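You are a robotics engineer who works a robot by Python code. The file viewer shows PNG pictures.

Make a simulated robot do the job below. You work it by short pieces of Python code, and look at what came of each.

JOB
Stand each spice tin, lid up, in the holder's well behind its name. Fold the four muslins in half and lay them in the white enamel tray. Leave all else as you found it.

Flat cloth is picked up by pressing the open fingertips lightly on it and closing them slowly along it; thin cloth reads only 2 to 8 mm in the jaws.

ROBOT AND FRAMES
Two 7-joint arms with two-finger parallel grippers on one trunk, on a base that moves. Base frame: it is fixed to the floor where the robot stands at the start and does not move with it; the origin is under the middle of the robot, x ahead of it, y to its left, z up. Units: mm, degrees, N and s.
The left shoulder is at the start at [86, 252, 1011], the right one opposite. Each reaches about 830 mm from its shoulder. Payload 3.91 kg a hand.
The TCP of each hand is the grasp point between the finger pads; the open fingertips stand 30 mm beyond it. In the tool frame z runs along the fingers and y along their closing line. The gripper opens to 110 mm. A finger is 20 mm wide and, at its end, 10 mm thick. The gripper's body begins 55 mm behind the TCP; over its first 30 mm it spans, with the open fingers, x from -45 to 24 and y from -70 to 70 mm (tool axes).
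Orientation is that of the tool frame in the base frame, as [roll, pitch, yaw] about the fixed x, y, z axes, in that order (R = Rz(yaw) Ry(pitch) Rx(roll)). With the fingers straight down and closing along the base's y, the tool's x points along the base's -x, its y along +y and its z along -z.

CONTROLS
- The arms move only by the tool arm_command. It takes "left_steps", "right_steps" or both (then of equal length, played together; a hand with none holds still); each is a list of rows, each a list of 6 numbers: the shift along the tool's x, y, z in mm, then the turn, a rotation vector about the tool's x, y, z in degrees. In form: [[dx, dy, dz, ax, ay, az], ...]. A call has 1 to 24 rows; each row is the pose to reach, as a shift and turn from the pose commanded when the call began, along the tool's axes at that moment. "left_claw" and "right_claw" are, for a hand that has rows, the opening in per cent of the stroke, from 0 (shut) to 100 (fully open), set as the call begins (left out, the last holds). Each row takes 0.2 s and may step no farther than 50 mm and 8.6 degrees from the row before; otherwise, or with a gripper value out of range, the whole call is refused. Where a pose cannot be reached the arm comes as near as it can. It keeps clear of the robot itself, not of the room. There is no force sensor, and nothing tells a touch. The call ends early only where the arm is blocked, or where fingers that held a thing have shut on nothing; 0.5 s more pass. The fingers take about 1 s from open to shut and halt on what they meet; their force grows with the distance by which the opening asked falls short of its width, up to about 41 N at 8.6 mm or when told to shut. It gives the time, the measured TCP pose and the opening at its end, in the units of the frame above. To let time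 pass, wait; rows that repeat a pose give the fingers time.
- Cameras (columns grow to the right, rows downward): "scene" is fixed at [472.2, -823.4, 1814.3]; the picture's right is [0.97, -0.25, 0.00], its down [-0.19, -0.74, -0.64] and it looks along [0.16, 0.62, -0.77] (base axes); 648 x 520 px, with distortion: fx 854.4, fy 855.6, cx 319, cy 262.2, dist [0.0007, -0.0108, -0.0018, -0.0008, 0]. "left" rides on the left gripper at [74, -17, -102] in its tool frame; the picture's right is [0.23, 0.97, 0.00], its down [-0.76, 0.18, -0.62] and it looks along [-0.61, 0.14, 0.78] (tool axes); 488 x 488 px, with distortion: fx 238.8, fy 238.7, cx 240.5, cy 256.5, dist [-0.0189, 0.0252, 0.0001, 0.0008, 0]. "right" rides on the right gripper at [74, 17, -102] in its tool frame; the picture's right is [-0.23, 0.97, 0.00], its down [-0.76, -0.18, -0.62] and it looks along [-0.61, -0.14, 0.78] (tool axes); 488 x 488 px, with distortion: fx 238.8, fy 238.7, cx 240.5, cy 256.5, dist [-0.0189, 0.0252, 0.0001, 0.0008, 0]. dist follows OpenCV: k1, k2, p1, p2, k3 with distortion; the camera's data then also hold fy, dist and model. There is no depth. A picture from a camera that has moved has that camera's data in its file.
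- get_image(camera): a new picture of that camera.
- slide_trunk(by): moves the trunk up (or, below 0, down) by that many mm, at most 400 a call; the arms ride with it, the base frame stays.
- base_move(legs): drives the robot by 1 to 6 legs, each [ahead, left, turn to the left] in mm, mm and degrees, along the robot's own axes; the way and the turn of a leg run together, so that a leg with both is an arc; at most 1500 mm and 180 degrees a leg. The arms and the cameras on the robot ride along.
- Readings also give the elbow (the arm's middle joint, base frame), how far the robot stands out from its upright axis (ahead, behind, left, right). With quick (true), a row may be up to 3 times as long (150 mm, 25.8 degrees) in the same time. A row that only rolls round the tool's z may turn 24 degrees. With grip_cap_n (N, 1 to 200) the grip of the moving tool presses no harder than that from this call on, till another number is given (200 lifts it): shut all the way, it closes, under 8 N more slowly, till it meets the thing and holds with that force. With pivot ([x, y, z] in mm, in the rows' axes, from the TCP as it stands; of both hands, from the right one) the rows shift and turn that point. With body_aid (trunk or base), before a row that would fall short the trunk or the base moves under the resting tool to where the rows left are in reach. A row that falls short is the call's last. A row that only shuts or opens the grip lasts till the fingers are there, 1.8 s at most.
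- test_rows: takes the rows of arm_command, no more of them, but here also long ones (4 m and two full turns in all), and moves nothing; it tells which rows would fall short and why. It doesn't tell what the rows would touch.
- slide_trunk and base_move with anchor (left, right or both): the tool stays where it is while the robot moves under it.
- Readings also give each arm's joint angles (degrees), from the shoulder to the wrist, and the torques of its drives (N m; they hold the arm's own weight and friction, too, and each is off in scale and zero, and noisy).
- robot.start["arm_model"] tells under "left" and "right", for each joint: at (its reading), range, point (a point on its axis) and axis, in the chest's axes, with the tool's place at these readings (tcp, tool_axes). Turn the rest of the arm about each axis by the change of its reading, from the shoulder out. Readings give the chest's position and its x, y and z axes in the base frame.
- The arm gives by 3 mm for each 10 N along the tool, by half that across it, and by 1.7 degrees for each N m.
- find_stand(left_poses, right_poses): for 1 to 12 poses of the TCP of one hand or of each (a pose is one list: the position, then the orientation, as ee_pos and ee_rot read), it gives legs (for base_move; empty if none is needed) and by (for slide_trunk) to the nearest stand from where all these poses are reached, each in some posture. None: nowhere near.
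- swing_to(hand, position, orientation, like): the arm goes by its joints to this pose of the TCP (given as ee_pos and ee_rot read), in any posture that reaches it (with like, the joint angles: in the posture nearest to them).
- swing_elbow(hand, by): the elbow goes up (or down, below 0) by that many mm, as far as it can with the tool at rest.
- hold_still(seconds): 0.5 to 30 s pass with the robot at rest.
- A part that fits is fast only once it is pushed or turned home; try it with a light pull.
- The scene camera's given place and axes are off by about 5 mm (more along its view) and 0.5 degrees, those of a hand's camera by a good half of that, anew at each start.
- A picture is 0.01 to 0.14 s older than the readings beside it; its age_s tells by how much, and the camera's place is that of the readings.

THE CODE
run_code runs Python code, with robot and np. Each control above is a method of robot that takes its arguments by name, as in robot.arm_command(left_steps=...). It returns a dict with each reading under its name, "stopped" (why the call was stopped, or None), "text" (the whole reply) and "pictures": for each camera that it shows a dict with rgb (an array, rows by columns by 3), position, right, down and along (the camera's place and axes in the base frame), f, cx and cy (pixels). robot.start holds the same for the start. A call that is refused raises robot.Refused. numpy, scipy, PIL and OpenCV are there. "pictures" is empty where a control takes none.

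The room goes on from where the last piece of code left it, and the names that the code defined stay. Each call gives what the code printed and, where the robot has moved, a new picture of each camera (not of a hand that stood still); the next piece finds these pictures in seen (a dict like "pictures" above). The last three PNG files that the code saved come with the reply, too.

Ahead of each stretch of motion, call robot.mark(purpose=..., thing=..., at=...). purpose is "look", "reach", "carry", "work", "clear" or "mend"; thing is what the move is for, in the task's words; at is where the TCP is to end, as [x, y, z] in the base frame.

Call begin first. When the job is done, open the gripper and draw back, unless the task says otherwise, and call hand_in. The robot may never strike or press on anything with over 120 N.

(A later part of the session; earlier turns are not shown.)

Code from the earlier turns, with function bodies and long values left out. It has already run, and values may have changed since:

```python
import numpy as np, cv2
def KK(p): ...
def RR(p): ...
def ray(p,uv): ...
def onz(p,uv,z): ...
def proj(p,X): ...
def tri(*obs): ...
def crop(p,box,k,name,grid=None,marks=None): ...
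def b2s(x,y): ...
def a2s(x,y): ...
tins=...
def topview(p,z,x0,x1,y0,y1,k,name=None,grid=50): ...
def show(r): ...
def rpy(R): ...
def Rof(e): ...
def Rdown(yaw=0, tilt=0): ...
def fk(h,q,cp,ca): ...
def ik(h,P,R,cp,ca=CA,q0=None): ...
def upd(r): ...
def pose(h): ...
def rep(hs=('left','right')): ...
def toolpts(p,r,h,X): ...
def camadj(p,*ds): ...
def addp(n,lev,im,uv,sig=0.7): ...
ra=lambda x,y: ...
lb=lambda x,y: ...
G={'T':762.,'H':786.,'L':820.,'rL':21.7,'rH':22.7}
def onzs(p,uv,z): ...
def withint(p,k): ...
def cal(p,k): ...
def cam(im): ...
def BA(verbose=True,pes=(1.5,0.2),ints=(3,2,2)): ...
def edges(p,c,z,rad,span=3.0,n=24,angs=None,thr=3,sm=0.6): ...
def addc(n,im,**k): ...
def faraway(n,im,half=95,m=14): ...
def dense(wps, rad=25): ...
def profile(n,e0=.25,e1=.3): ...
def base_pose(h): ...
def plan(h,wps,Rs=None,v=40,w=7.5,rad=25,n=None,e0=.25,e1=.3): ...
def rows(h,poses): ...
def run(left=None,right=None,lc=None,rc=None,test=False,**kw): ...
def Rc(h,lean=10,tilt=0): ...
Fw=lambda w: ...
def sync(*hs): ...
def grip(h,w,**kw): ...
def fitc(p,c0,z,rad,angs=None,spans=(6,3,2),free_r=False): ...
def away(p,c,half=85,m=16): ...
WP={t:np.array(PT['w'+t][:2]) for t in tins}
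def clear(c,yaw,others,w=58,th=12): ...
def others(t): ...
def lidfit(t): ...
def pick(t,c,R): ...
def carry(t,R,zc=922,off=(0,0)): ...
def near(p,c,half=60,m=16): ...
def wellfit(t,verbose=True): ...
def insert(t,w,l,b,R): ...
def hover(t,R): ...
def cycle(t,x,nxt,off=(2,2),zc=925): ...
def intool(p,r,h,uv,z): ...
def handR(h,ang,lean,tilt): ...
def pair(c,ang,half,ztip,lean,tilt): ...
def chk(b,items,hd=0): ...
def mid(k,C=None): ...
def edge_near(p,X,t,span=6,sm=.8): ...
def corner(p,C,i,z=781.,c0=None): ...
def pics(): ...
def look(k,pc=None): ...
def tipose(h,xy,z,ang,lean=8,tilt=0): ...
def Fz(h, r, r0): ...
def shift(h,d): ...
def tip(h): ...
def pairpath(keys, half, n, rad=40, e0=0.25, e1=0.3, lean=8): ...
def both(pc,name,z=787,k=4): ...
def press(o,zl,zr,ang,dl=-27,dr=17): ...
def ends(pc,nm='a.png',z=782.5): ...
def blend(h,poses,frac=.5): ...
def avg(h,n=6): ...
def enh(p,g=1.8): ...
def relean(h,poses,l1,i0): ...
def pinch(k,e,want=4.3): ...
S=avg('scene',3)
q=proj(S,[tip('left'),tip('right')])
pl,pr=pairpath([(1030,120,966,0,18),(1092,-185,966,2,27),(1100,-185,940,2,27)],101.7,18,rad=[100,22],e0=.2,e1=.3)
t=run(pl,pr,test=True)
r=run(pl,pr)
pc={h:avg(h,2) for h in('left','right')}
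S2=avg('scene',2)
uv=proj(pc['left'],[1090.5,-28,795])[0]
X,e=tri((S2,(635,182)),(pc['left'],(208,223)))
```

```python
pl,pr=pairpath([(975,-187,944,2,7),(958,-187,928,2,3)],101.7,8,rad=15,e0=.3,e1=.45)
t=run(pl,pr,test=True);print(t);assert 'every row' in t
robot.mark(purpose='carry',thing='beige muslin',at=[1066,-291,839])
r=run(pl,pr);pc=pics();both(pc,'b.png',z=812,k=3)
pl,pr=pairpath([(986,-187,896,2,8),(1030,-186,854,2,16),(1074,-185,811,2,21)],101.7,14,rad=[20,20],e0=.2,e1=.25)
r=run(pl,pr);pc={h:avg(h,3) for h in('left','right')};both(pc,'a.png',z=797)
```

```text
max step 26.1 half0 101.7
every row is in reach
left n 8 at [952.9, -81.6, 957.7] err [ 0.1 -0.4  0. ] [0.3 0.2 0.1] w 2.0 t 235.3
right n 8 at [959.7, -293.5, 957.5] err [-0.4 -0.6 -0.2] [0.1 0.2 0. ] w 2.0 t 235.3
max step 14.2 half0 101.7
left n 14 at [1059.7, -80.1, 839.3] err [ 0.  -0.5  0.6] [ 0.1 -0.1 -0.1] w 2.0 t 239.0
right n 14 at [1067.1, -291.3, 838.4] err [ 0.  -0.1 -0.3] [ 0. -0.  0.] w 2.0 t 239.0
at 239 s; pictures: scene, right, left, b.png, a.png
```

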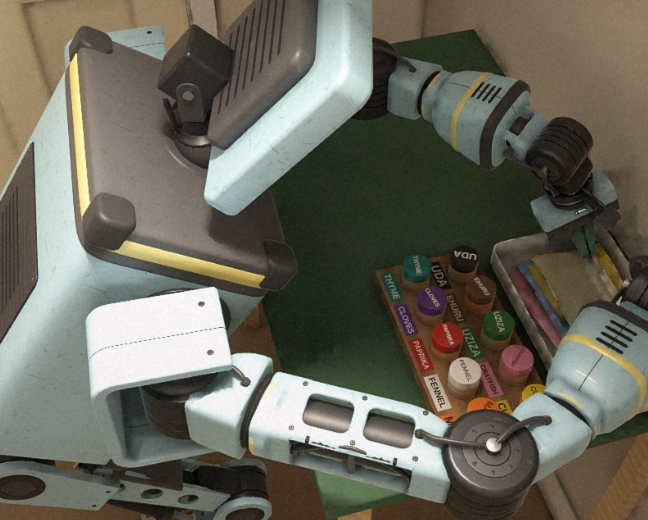

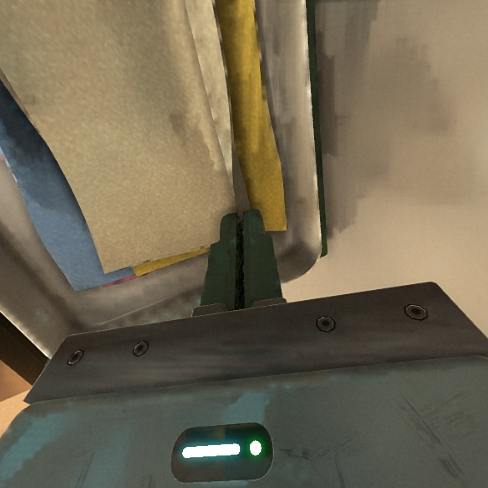

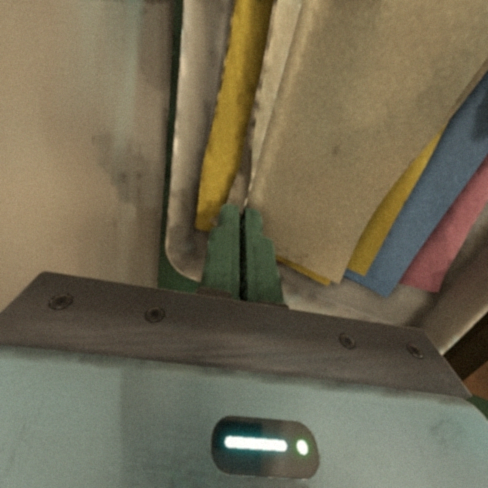

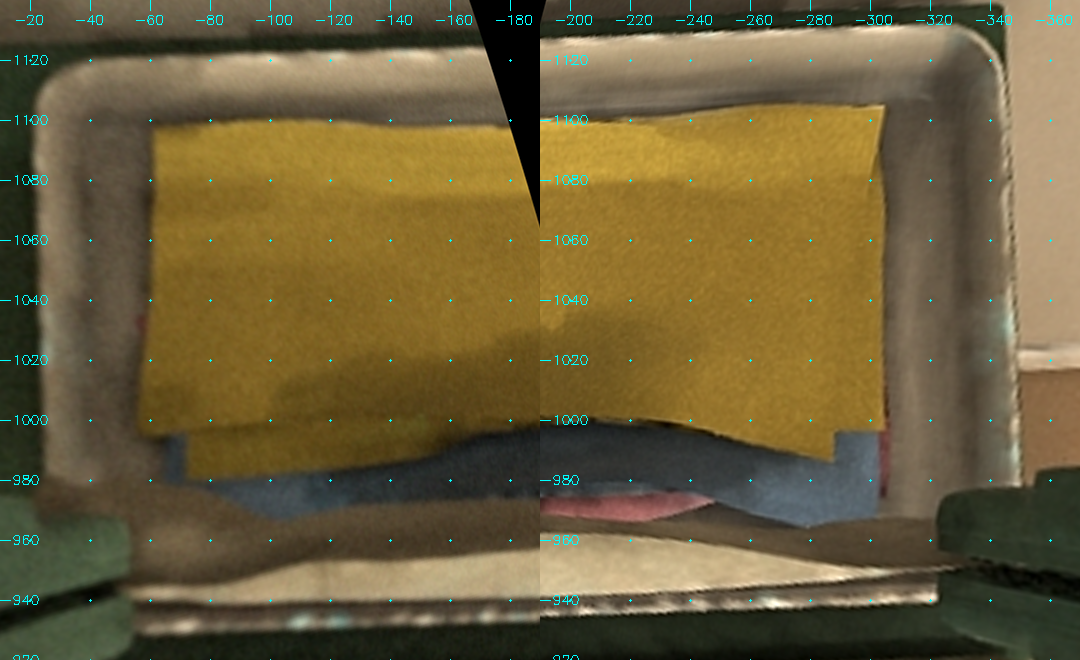

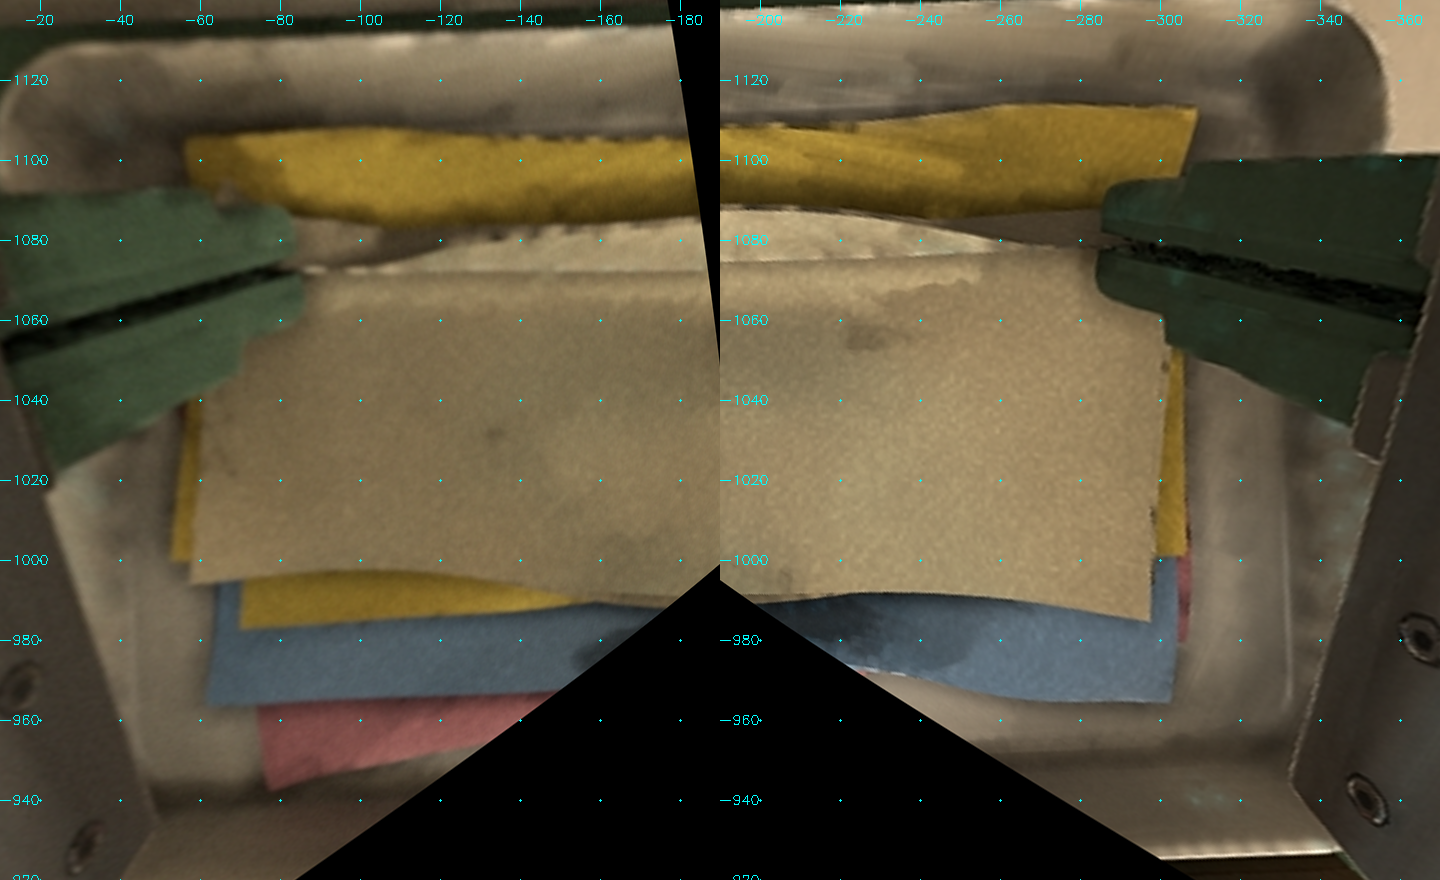

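```python
pl,pr=pairpath([(1084,-185,810,2,22)],101.7,2)
r=run(pl,pr)
robot.mark(purpose='clear',thing='beige muslin',at=[1000,-290,940])
grip('both',14,grip_cap_n=200)
pl,pr=pairpath([(1094,-185,819,2,22),(1080,-185,870,2,20),(1020,-185,905,2,6)],104,10,rad=[8,30],e0=.35,e1=.3)
t=run(pl,pr,test=True);print(t);assert 'every row' in t
r=run(pl,pr);pc={h:avg(h,4) for h in('left','right')};both(pc,'a.png',z=797)
crop(enh(pc['left'],1.3),(80,100,340,260),6,'b.png',20);crop(enh(pc['right'],1.1),(150,100,410,260),6,'c.png',20)
```

```text
max step 5.0 half0 101.7
left n 2 at [1069.1, -80.3, 837.6] err [-0.1 -0.7  0.1] [ 0.2  0.1 -0.2] w 2.0 t 239.7
right n 2 at [1076.2, -290.9, 837.4] err [-0.4  0.3 -0.1] [-0.1  0.2  0.1] w 2.0 t 239.7
grip 14.0 14.0 t 240.3
max step 18.8 half0 101.7
every row is in reach
left n 10 at [1013.7, -76.8, 934.1] err [ 0.6  0.2 -0.4] [-0.   0.2 -0.3] w 14.0 t 242.8
right n 10 at [1019.8, -293.4, 934.3] err [-0.9 -0.2 -0.2] [ 0.1  0.1 -0. ] w 14.0 t 242.8
at 243 s; pictures: scene, right, left, a.png, b.png, c.png
```

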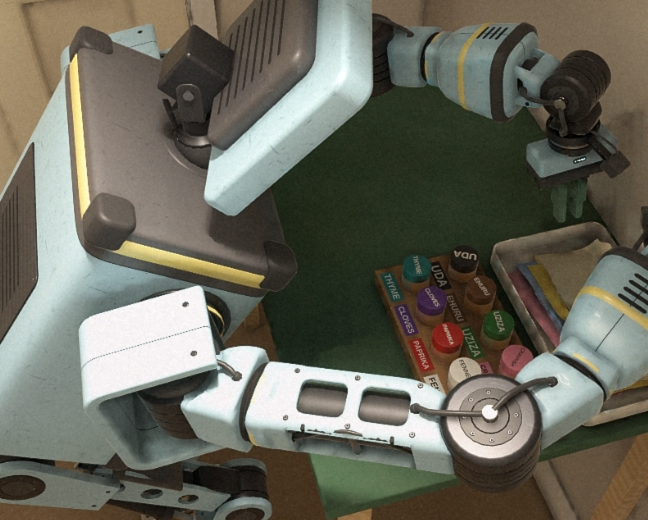

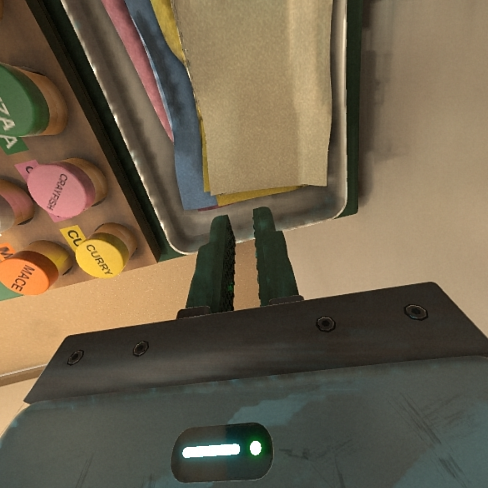

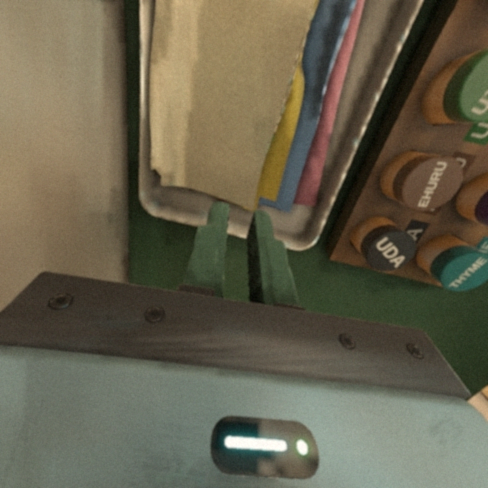

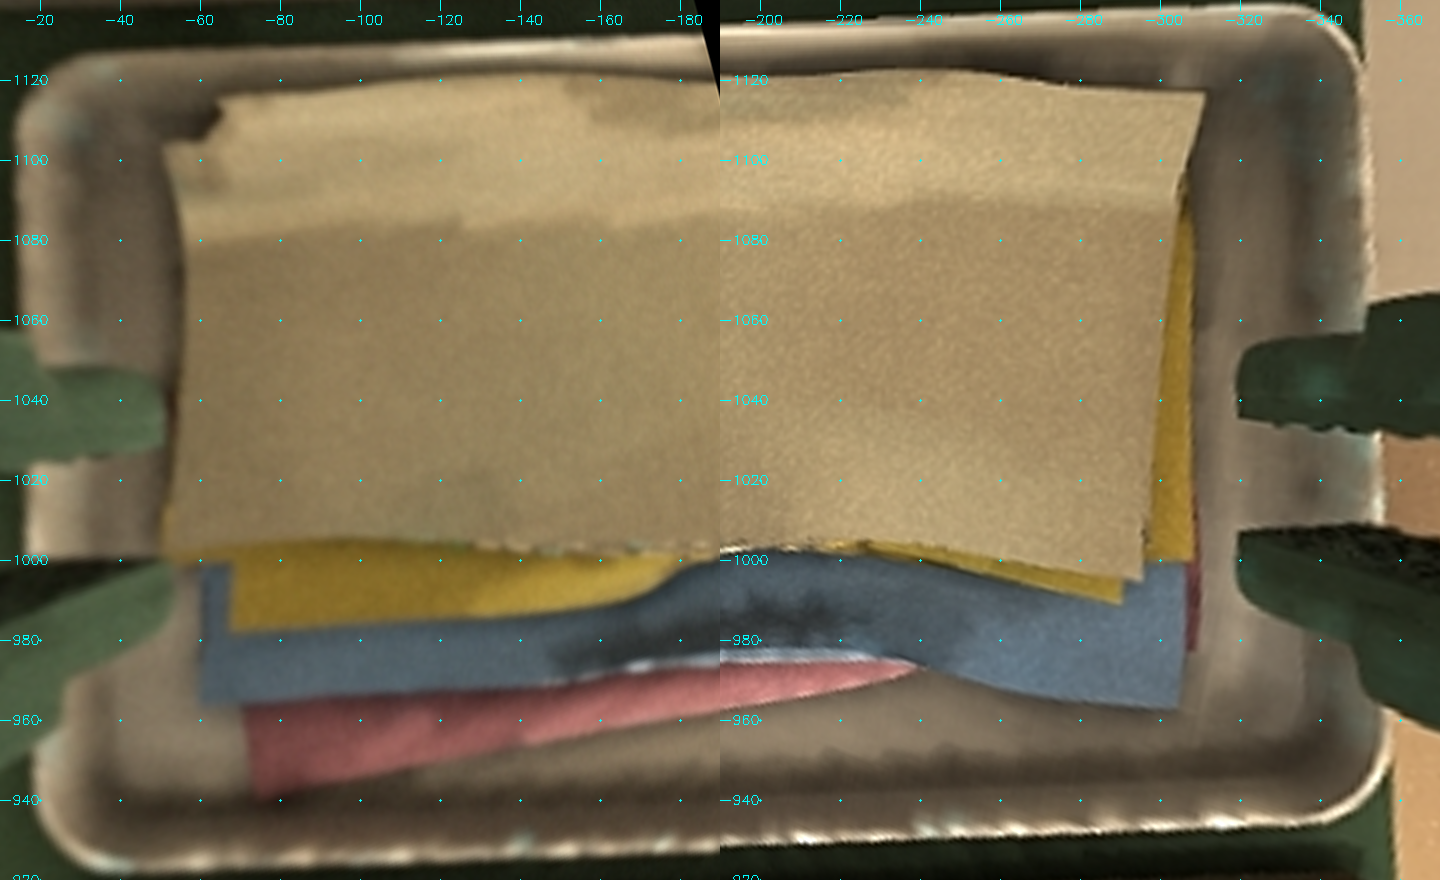

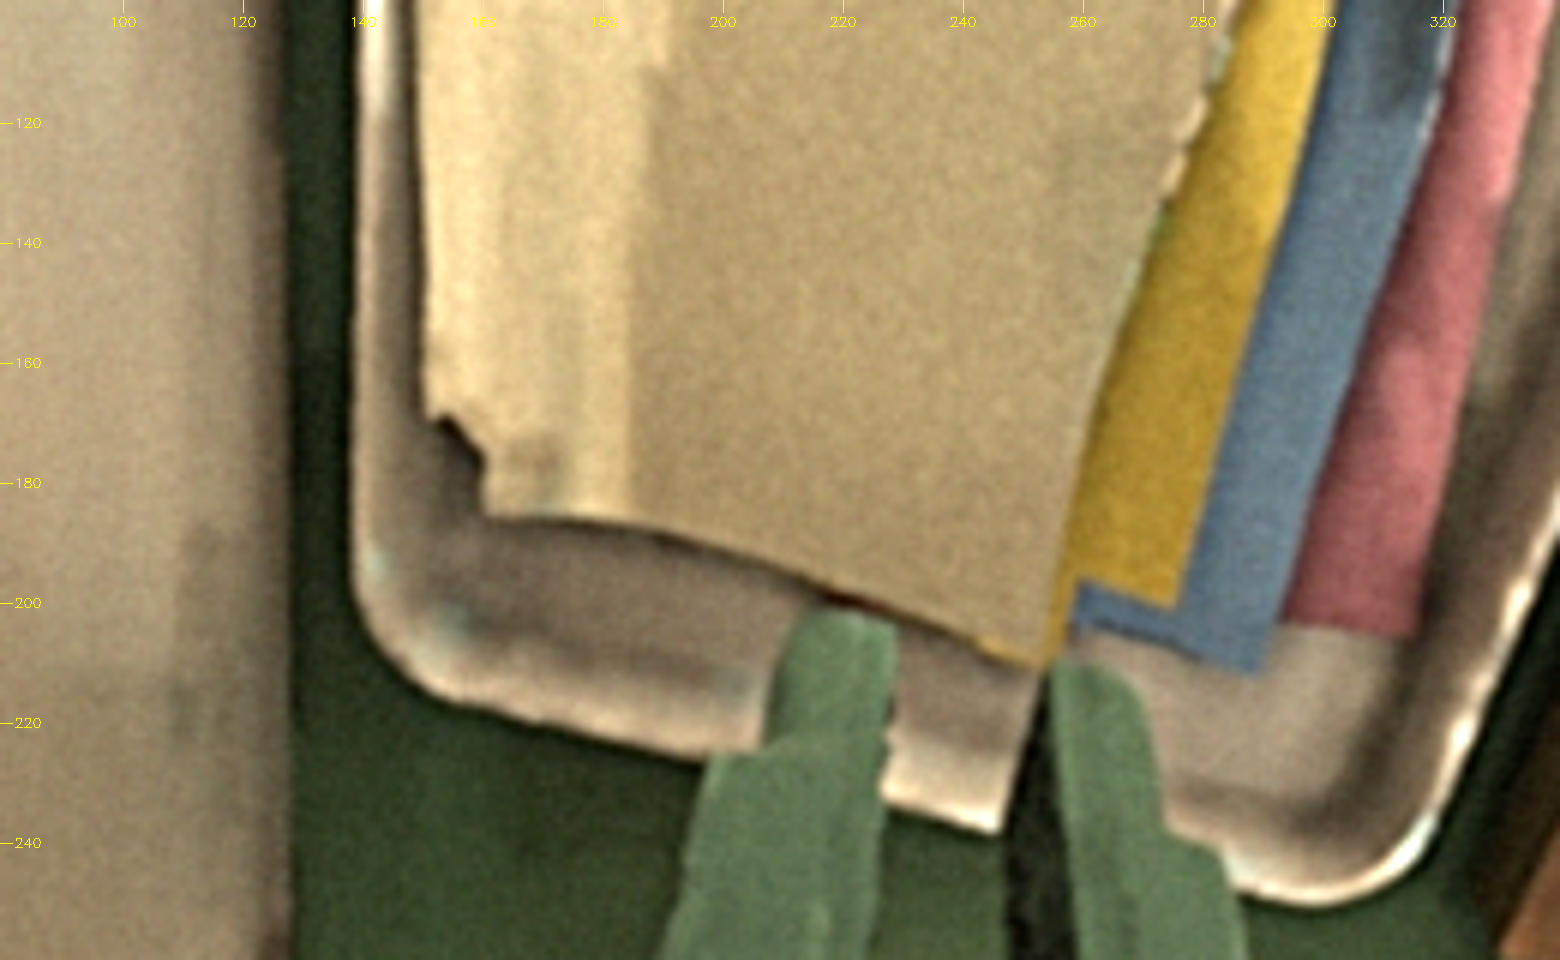

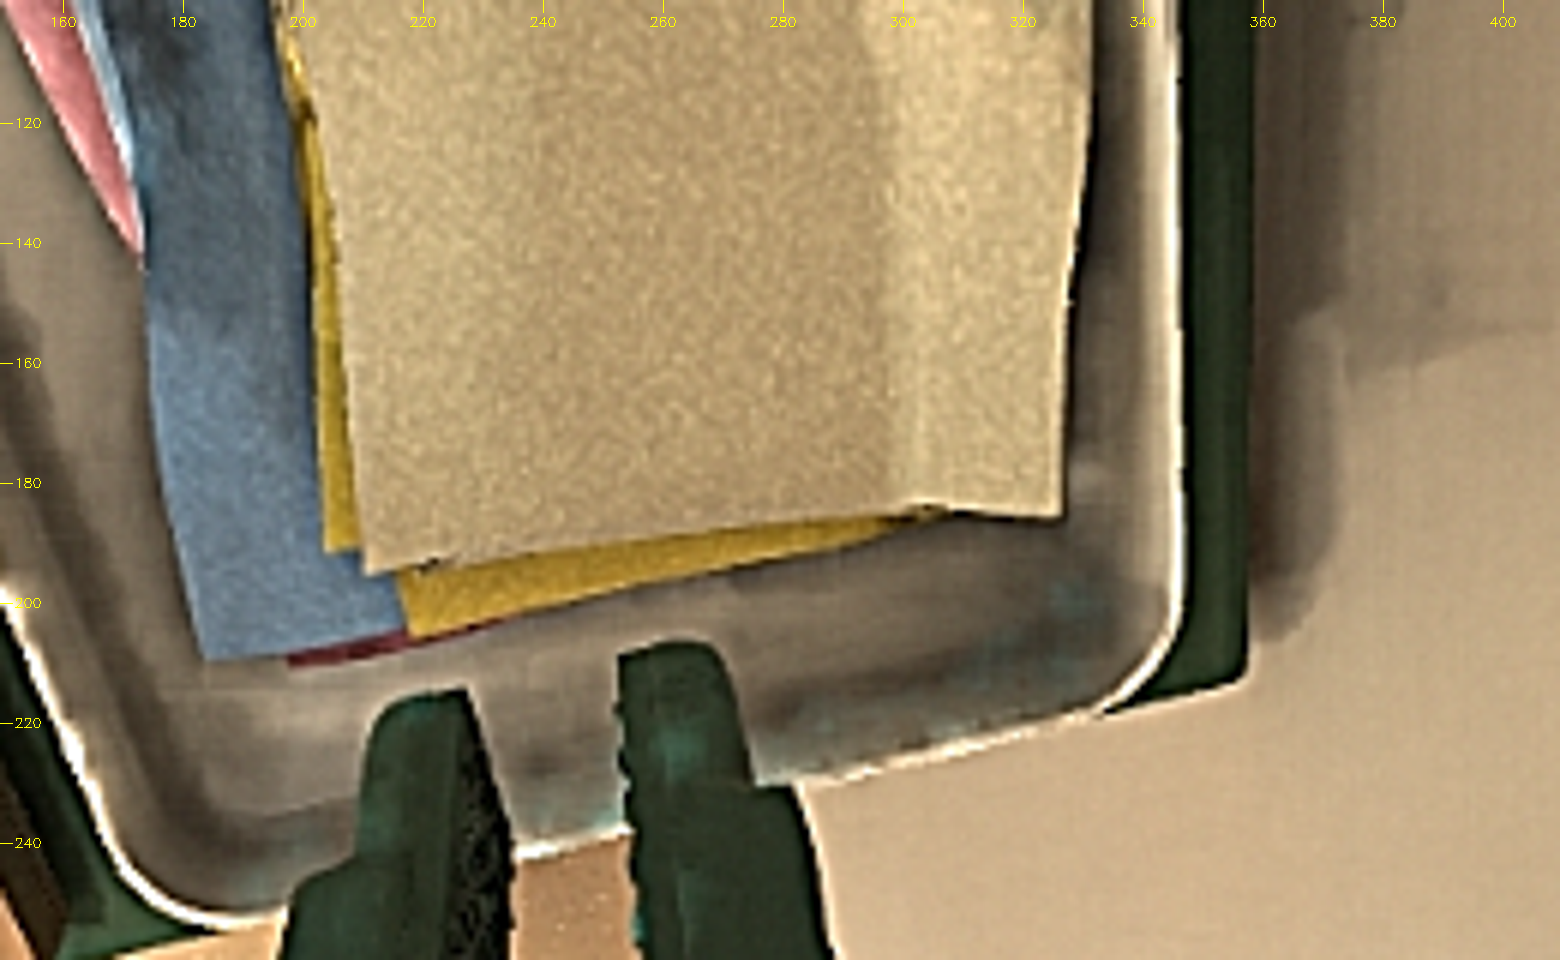

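```python
pl,pr=pairpath([(960,-60,935,1,3),(860,190,935,0,0)],115,13,rad=60,e0=.25,e1=.3)
t=run(pl,pr,test=True);print(t);assert 'every row' in t
robot.mark(purpose='clear',thing='muslins and spice tins',at=pr[-1][0].tolist())
r=run(pl,pr,lc=110,rc=110)
S=avg('scene',4);Rr=avg('right',4)
crop(enh(S,1.1),(365,210,648,480),5,'a.png',20);crop(enh(Rr,1.2),(200,150,470,310),6,'b.png',20)
for t in tins:
    x=fitc(S,WP[t],G['L']+8.3,G['rL'],away(S,WP[t]),spans=(3,2));print(t,x[0]-WP[t],x[1:3])
```

```text
max step 43.2 half0 104.0
every row is in reach
left n 13 at [859.9, 309.4, 964.7] err [-0.1  0.2 -0. ] [ 0.1 -0.1 -0.2] w 110.0 t 246.2
right n 13 at [859.9, 71.0, 965.0] err [-0.1  0.2  0.3] [ 0.1 -0.1  0.2] w 109.7 t 246.2
curry [-0.7 -0.7] (0.13, 16)
mace [-1.4  0.3] (0.07, 16)
uda [-1.4 -2.5] (0.55, 9)
paprika [-1.4 -2.3] (0.17, 15)
crayfish [-0.3  0.5] (0.1, 16)
ehuru [ 0.5 -0.1] (0.16, 13)
cloves [2.3 9.6] (0.97, 13)
thyme [ 0.  -1.8] (0.24, 5)
uziza [-0.6 -1.4] (0.3, 14)
fennel [-0.5  0.7] (0.1, 16)
at 246 s; pictures: scene, right, left, a.png, b.png
```

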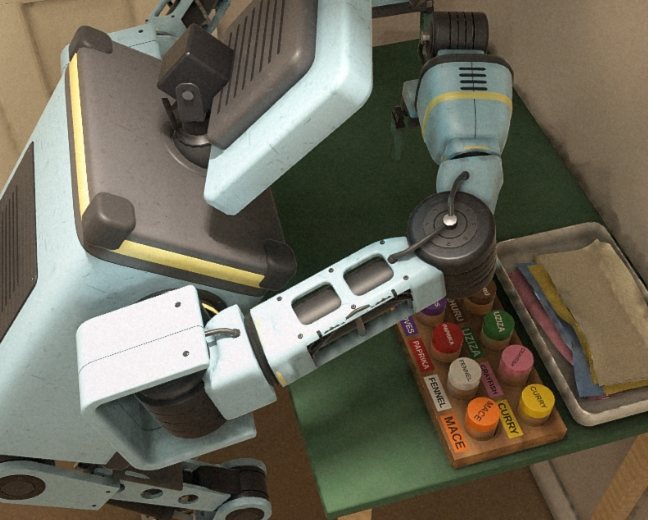

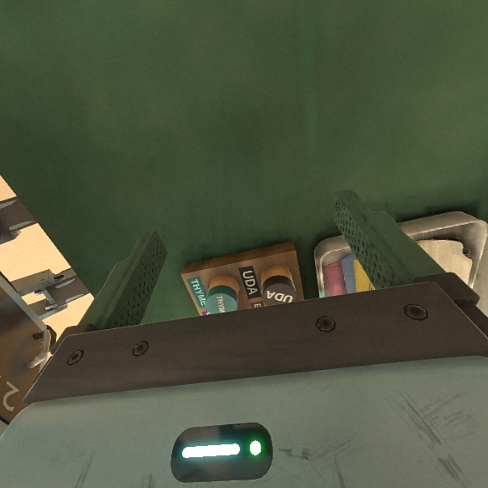

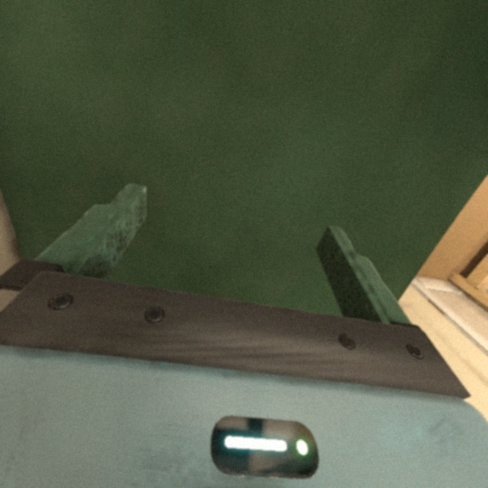

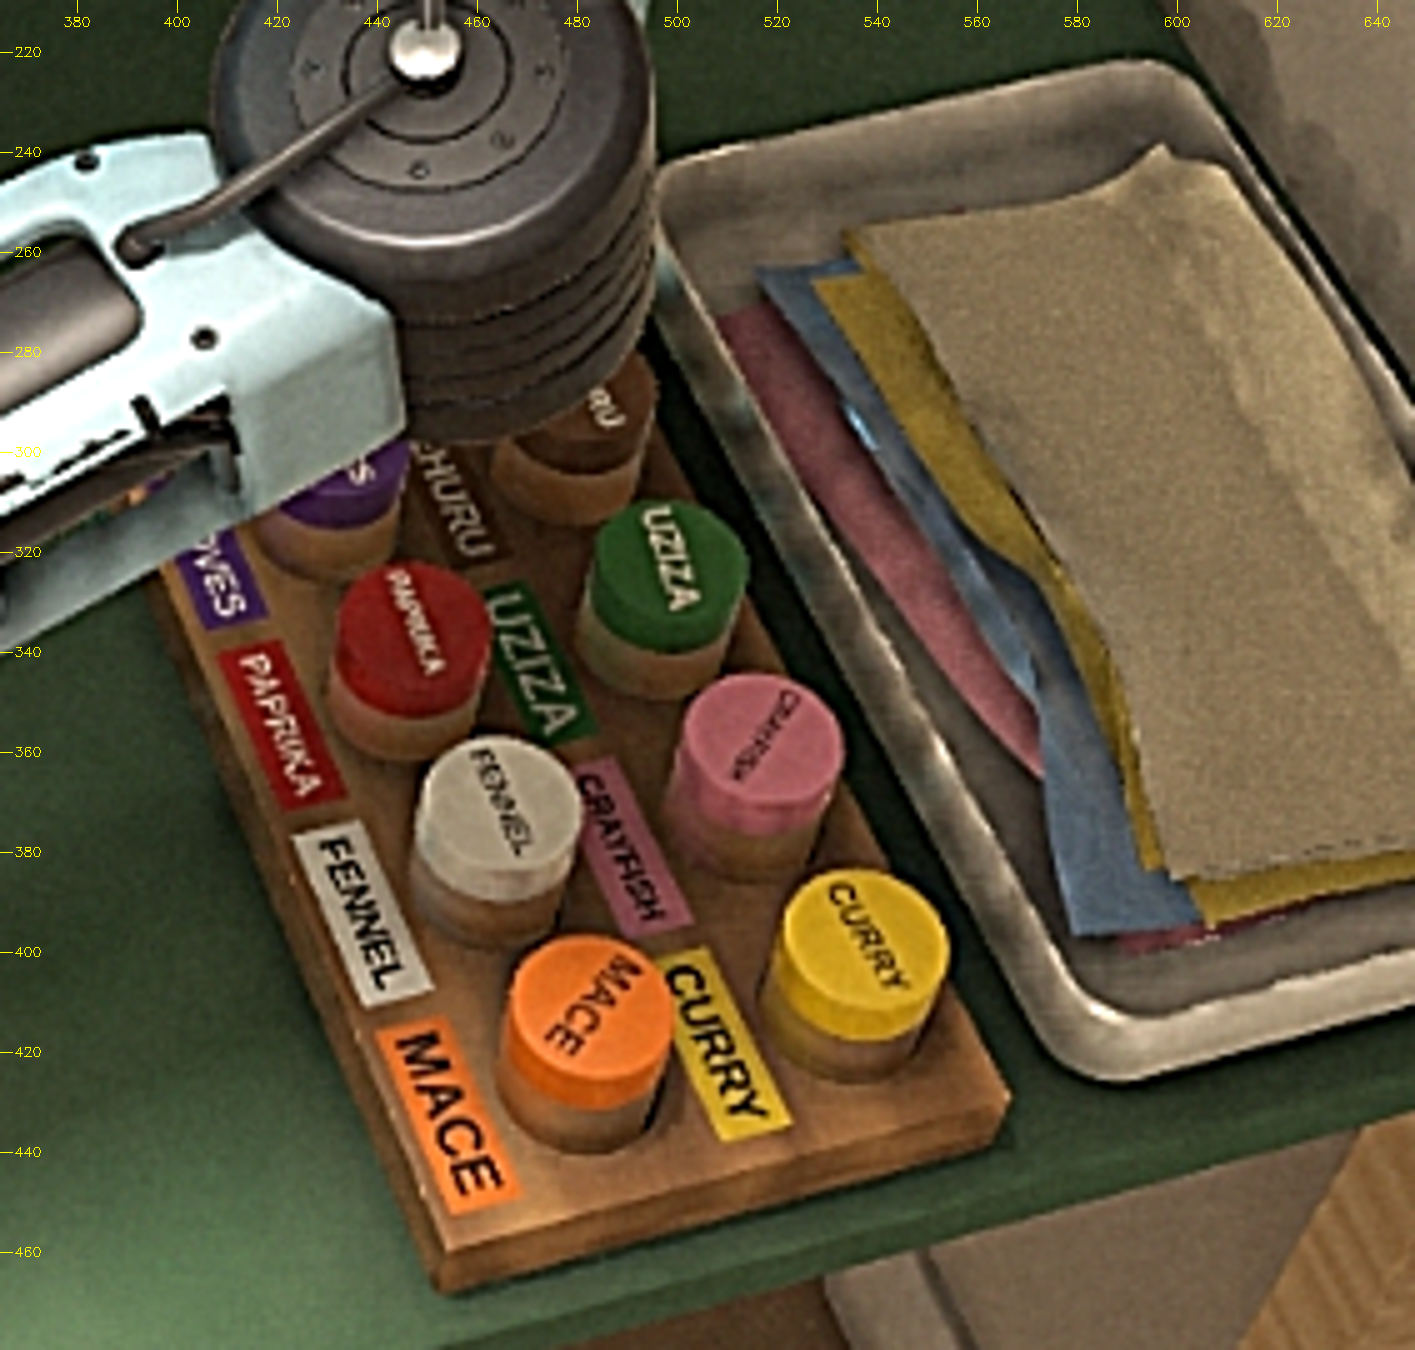

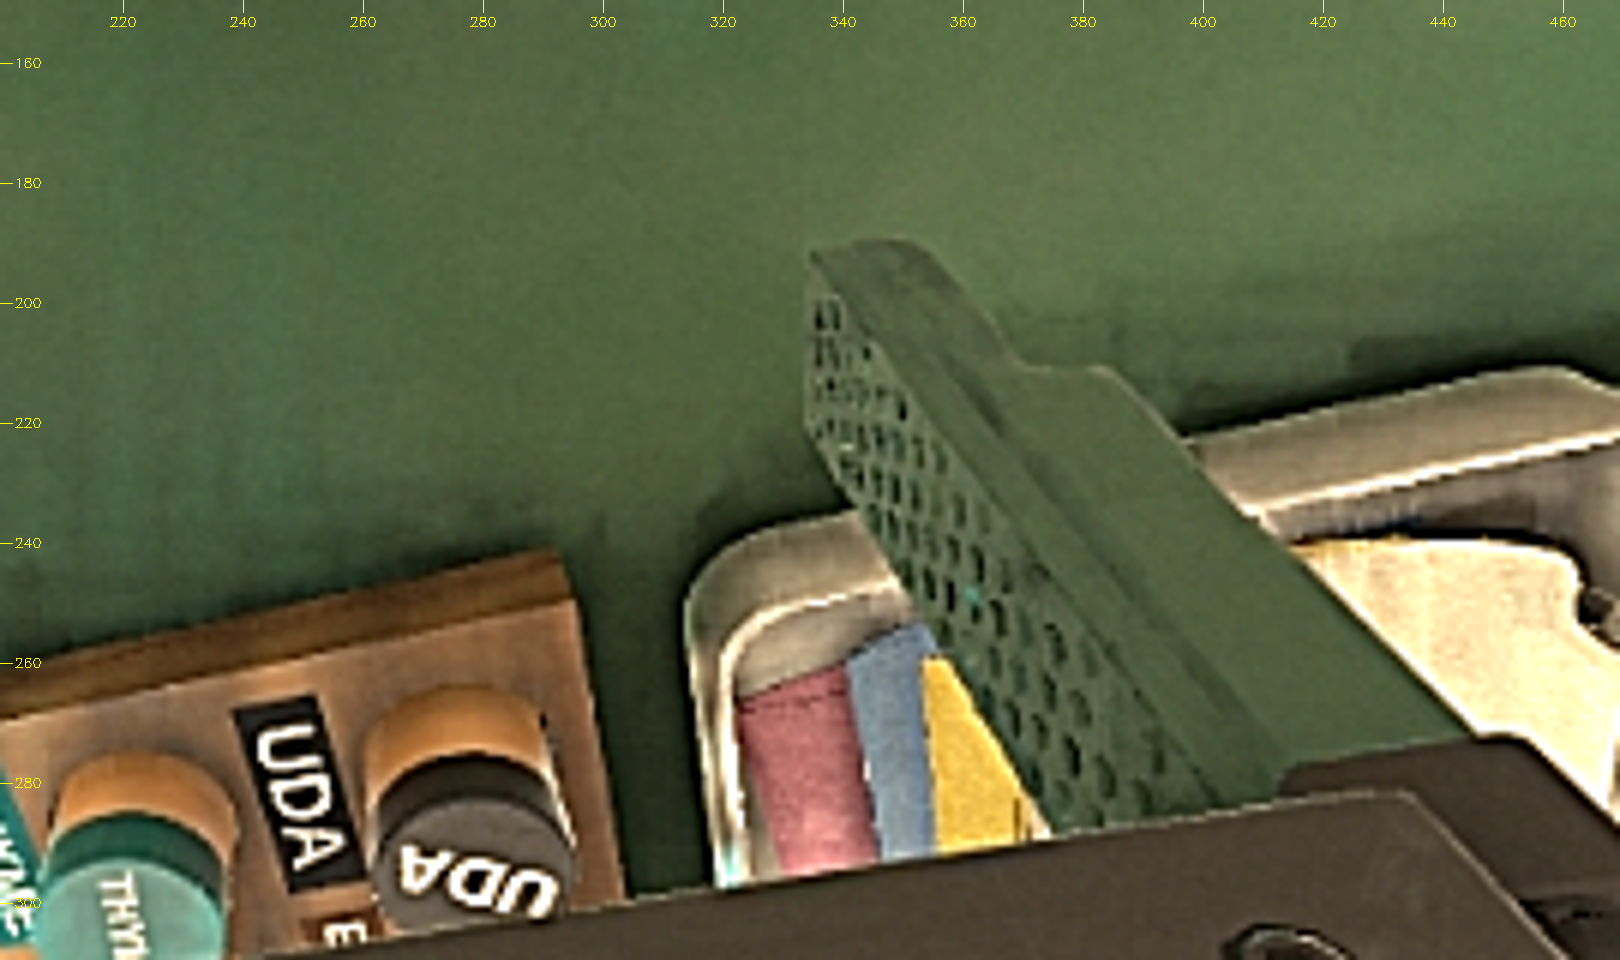

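Request:
hand_in()

```text
Handed in.
```

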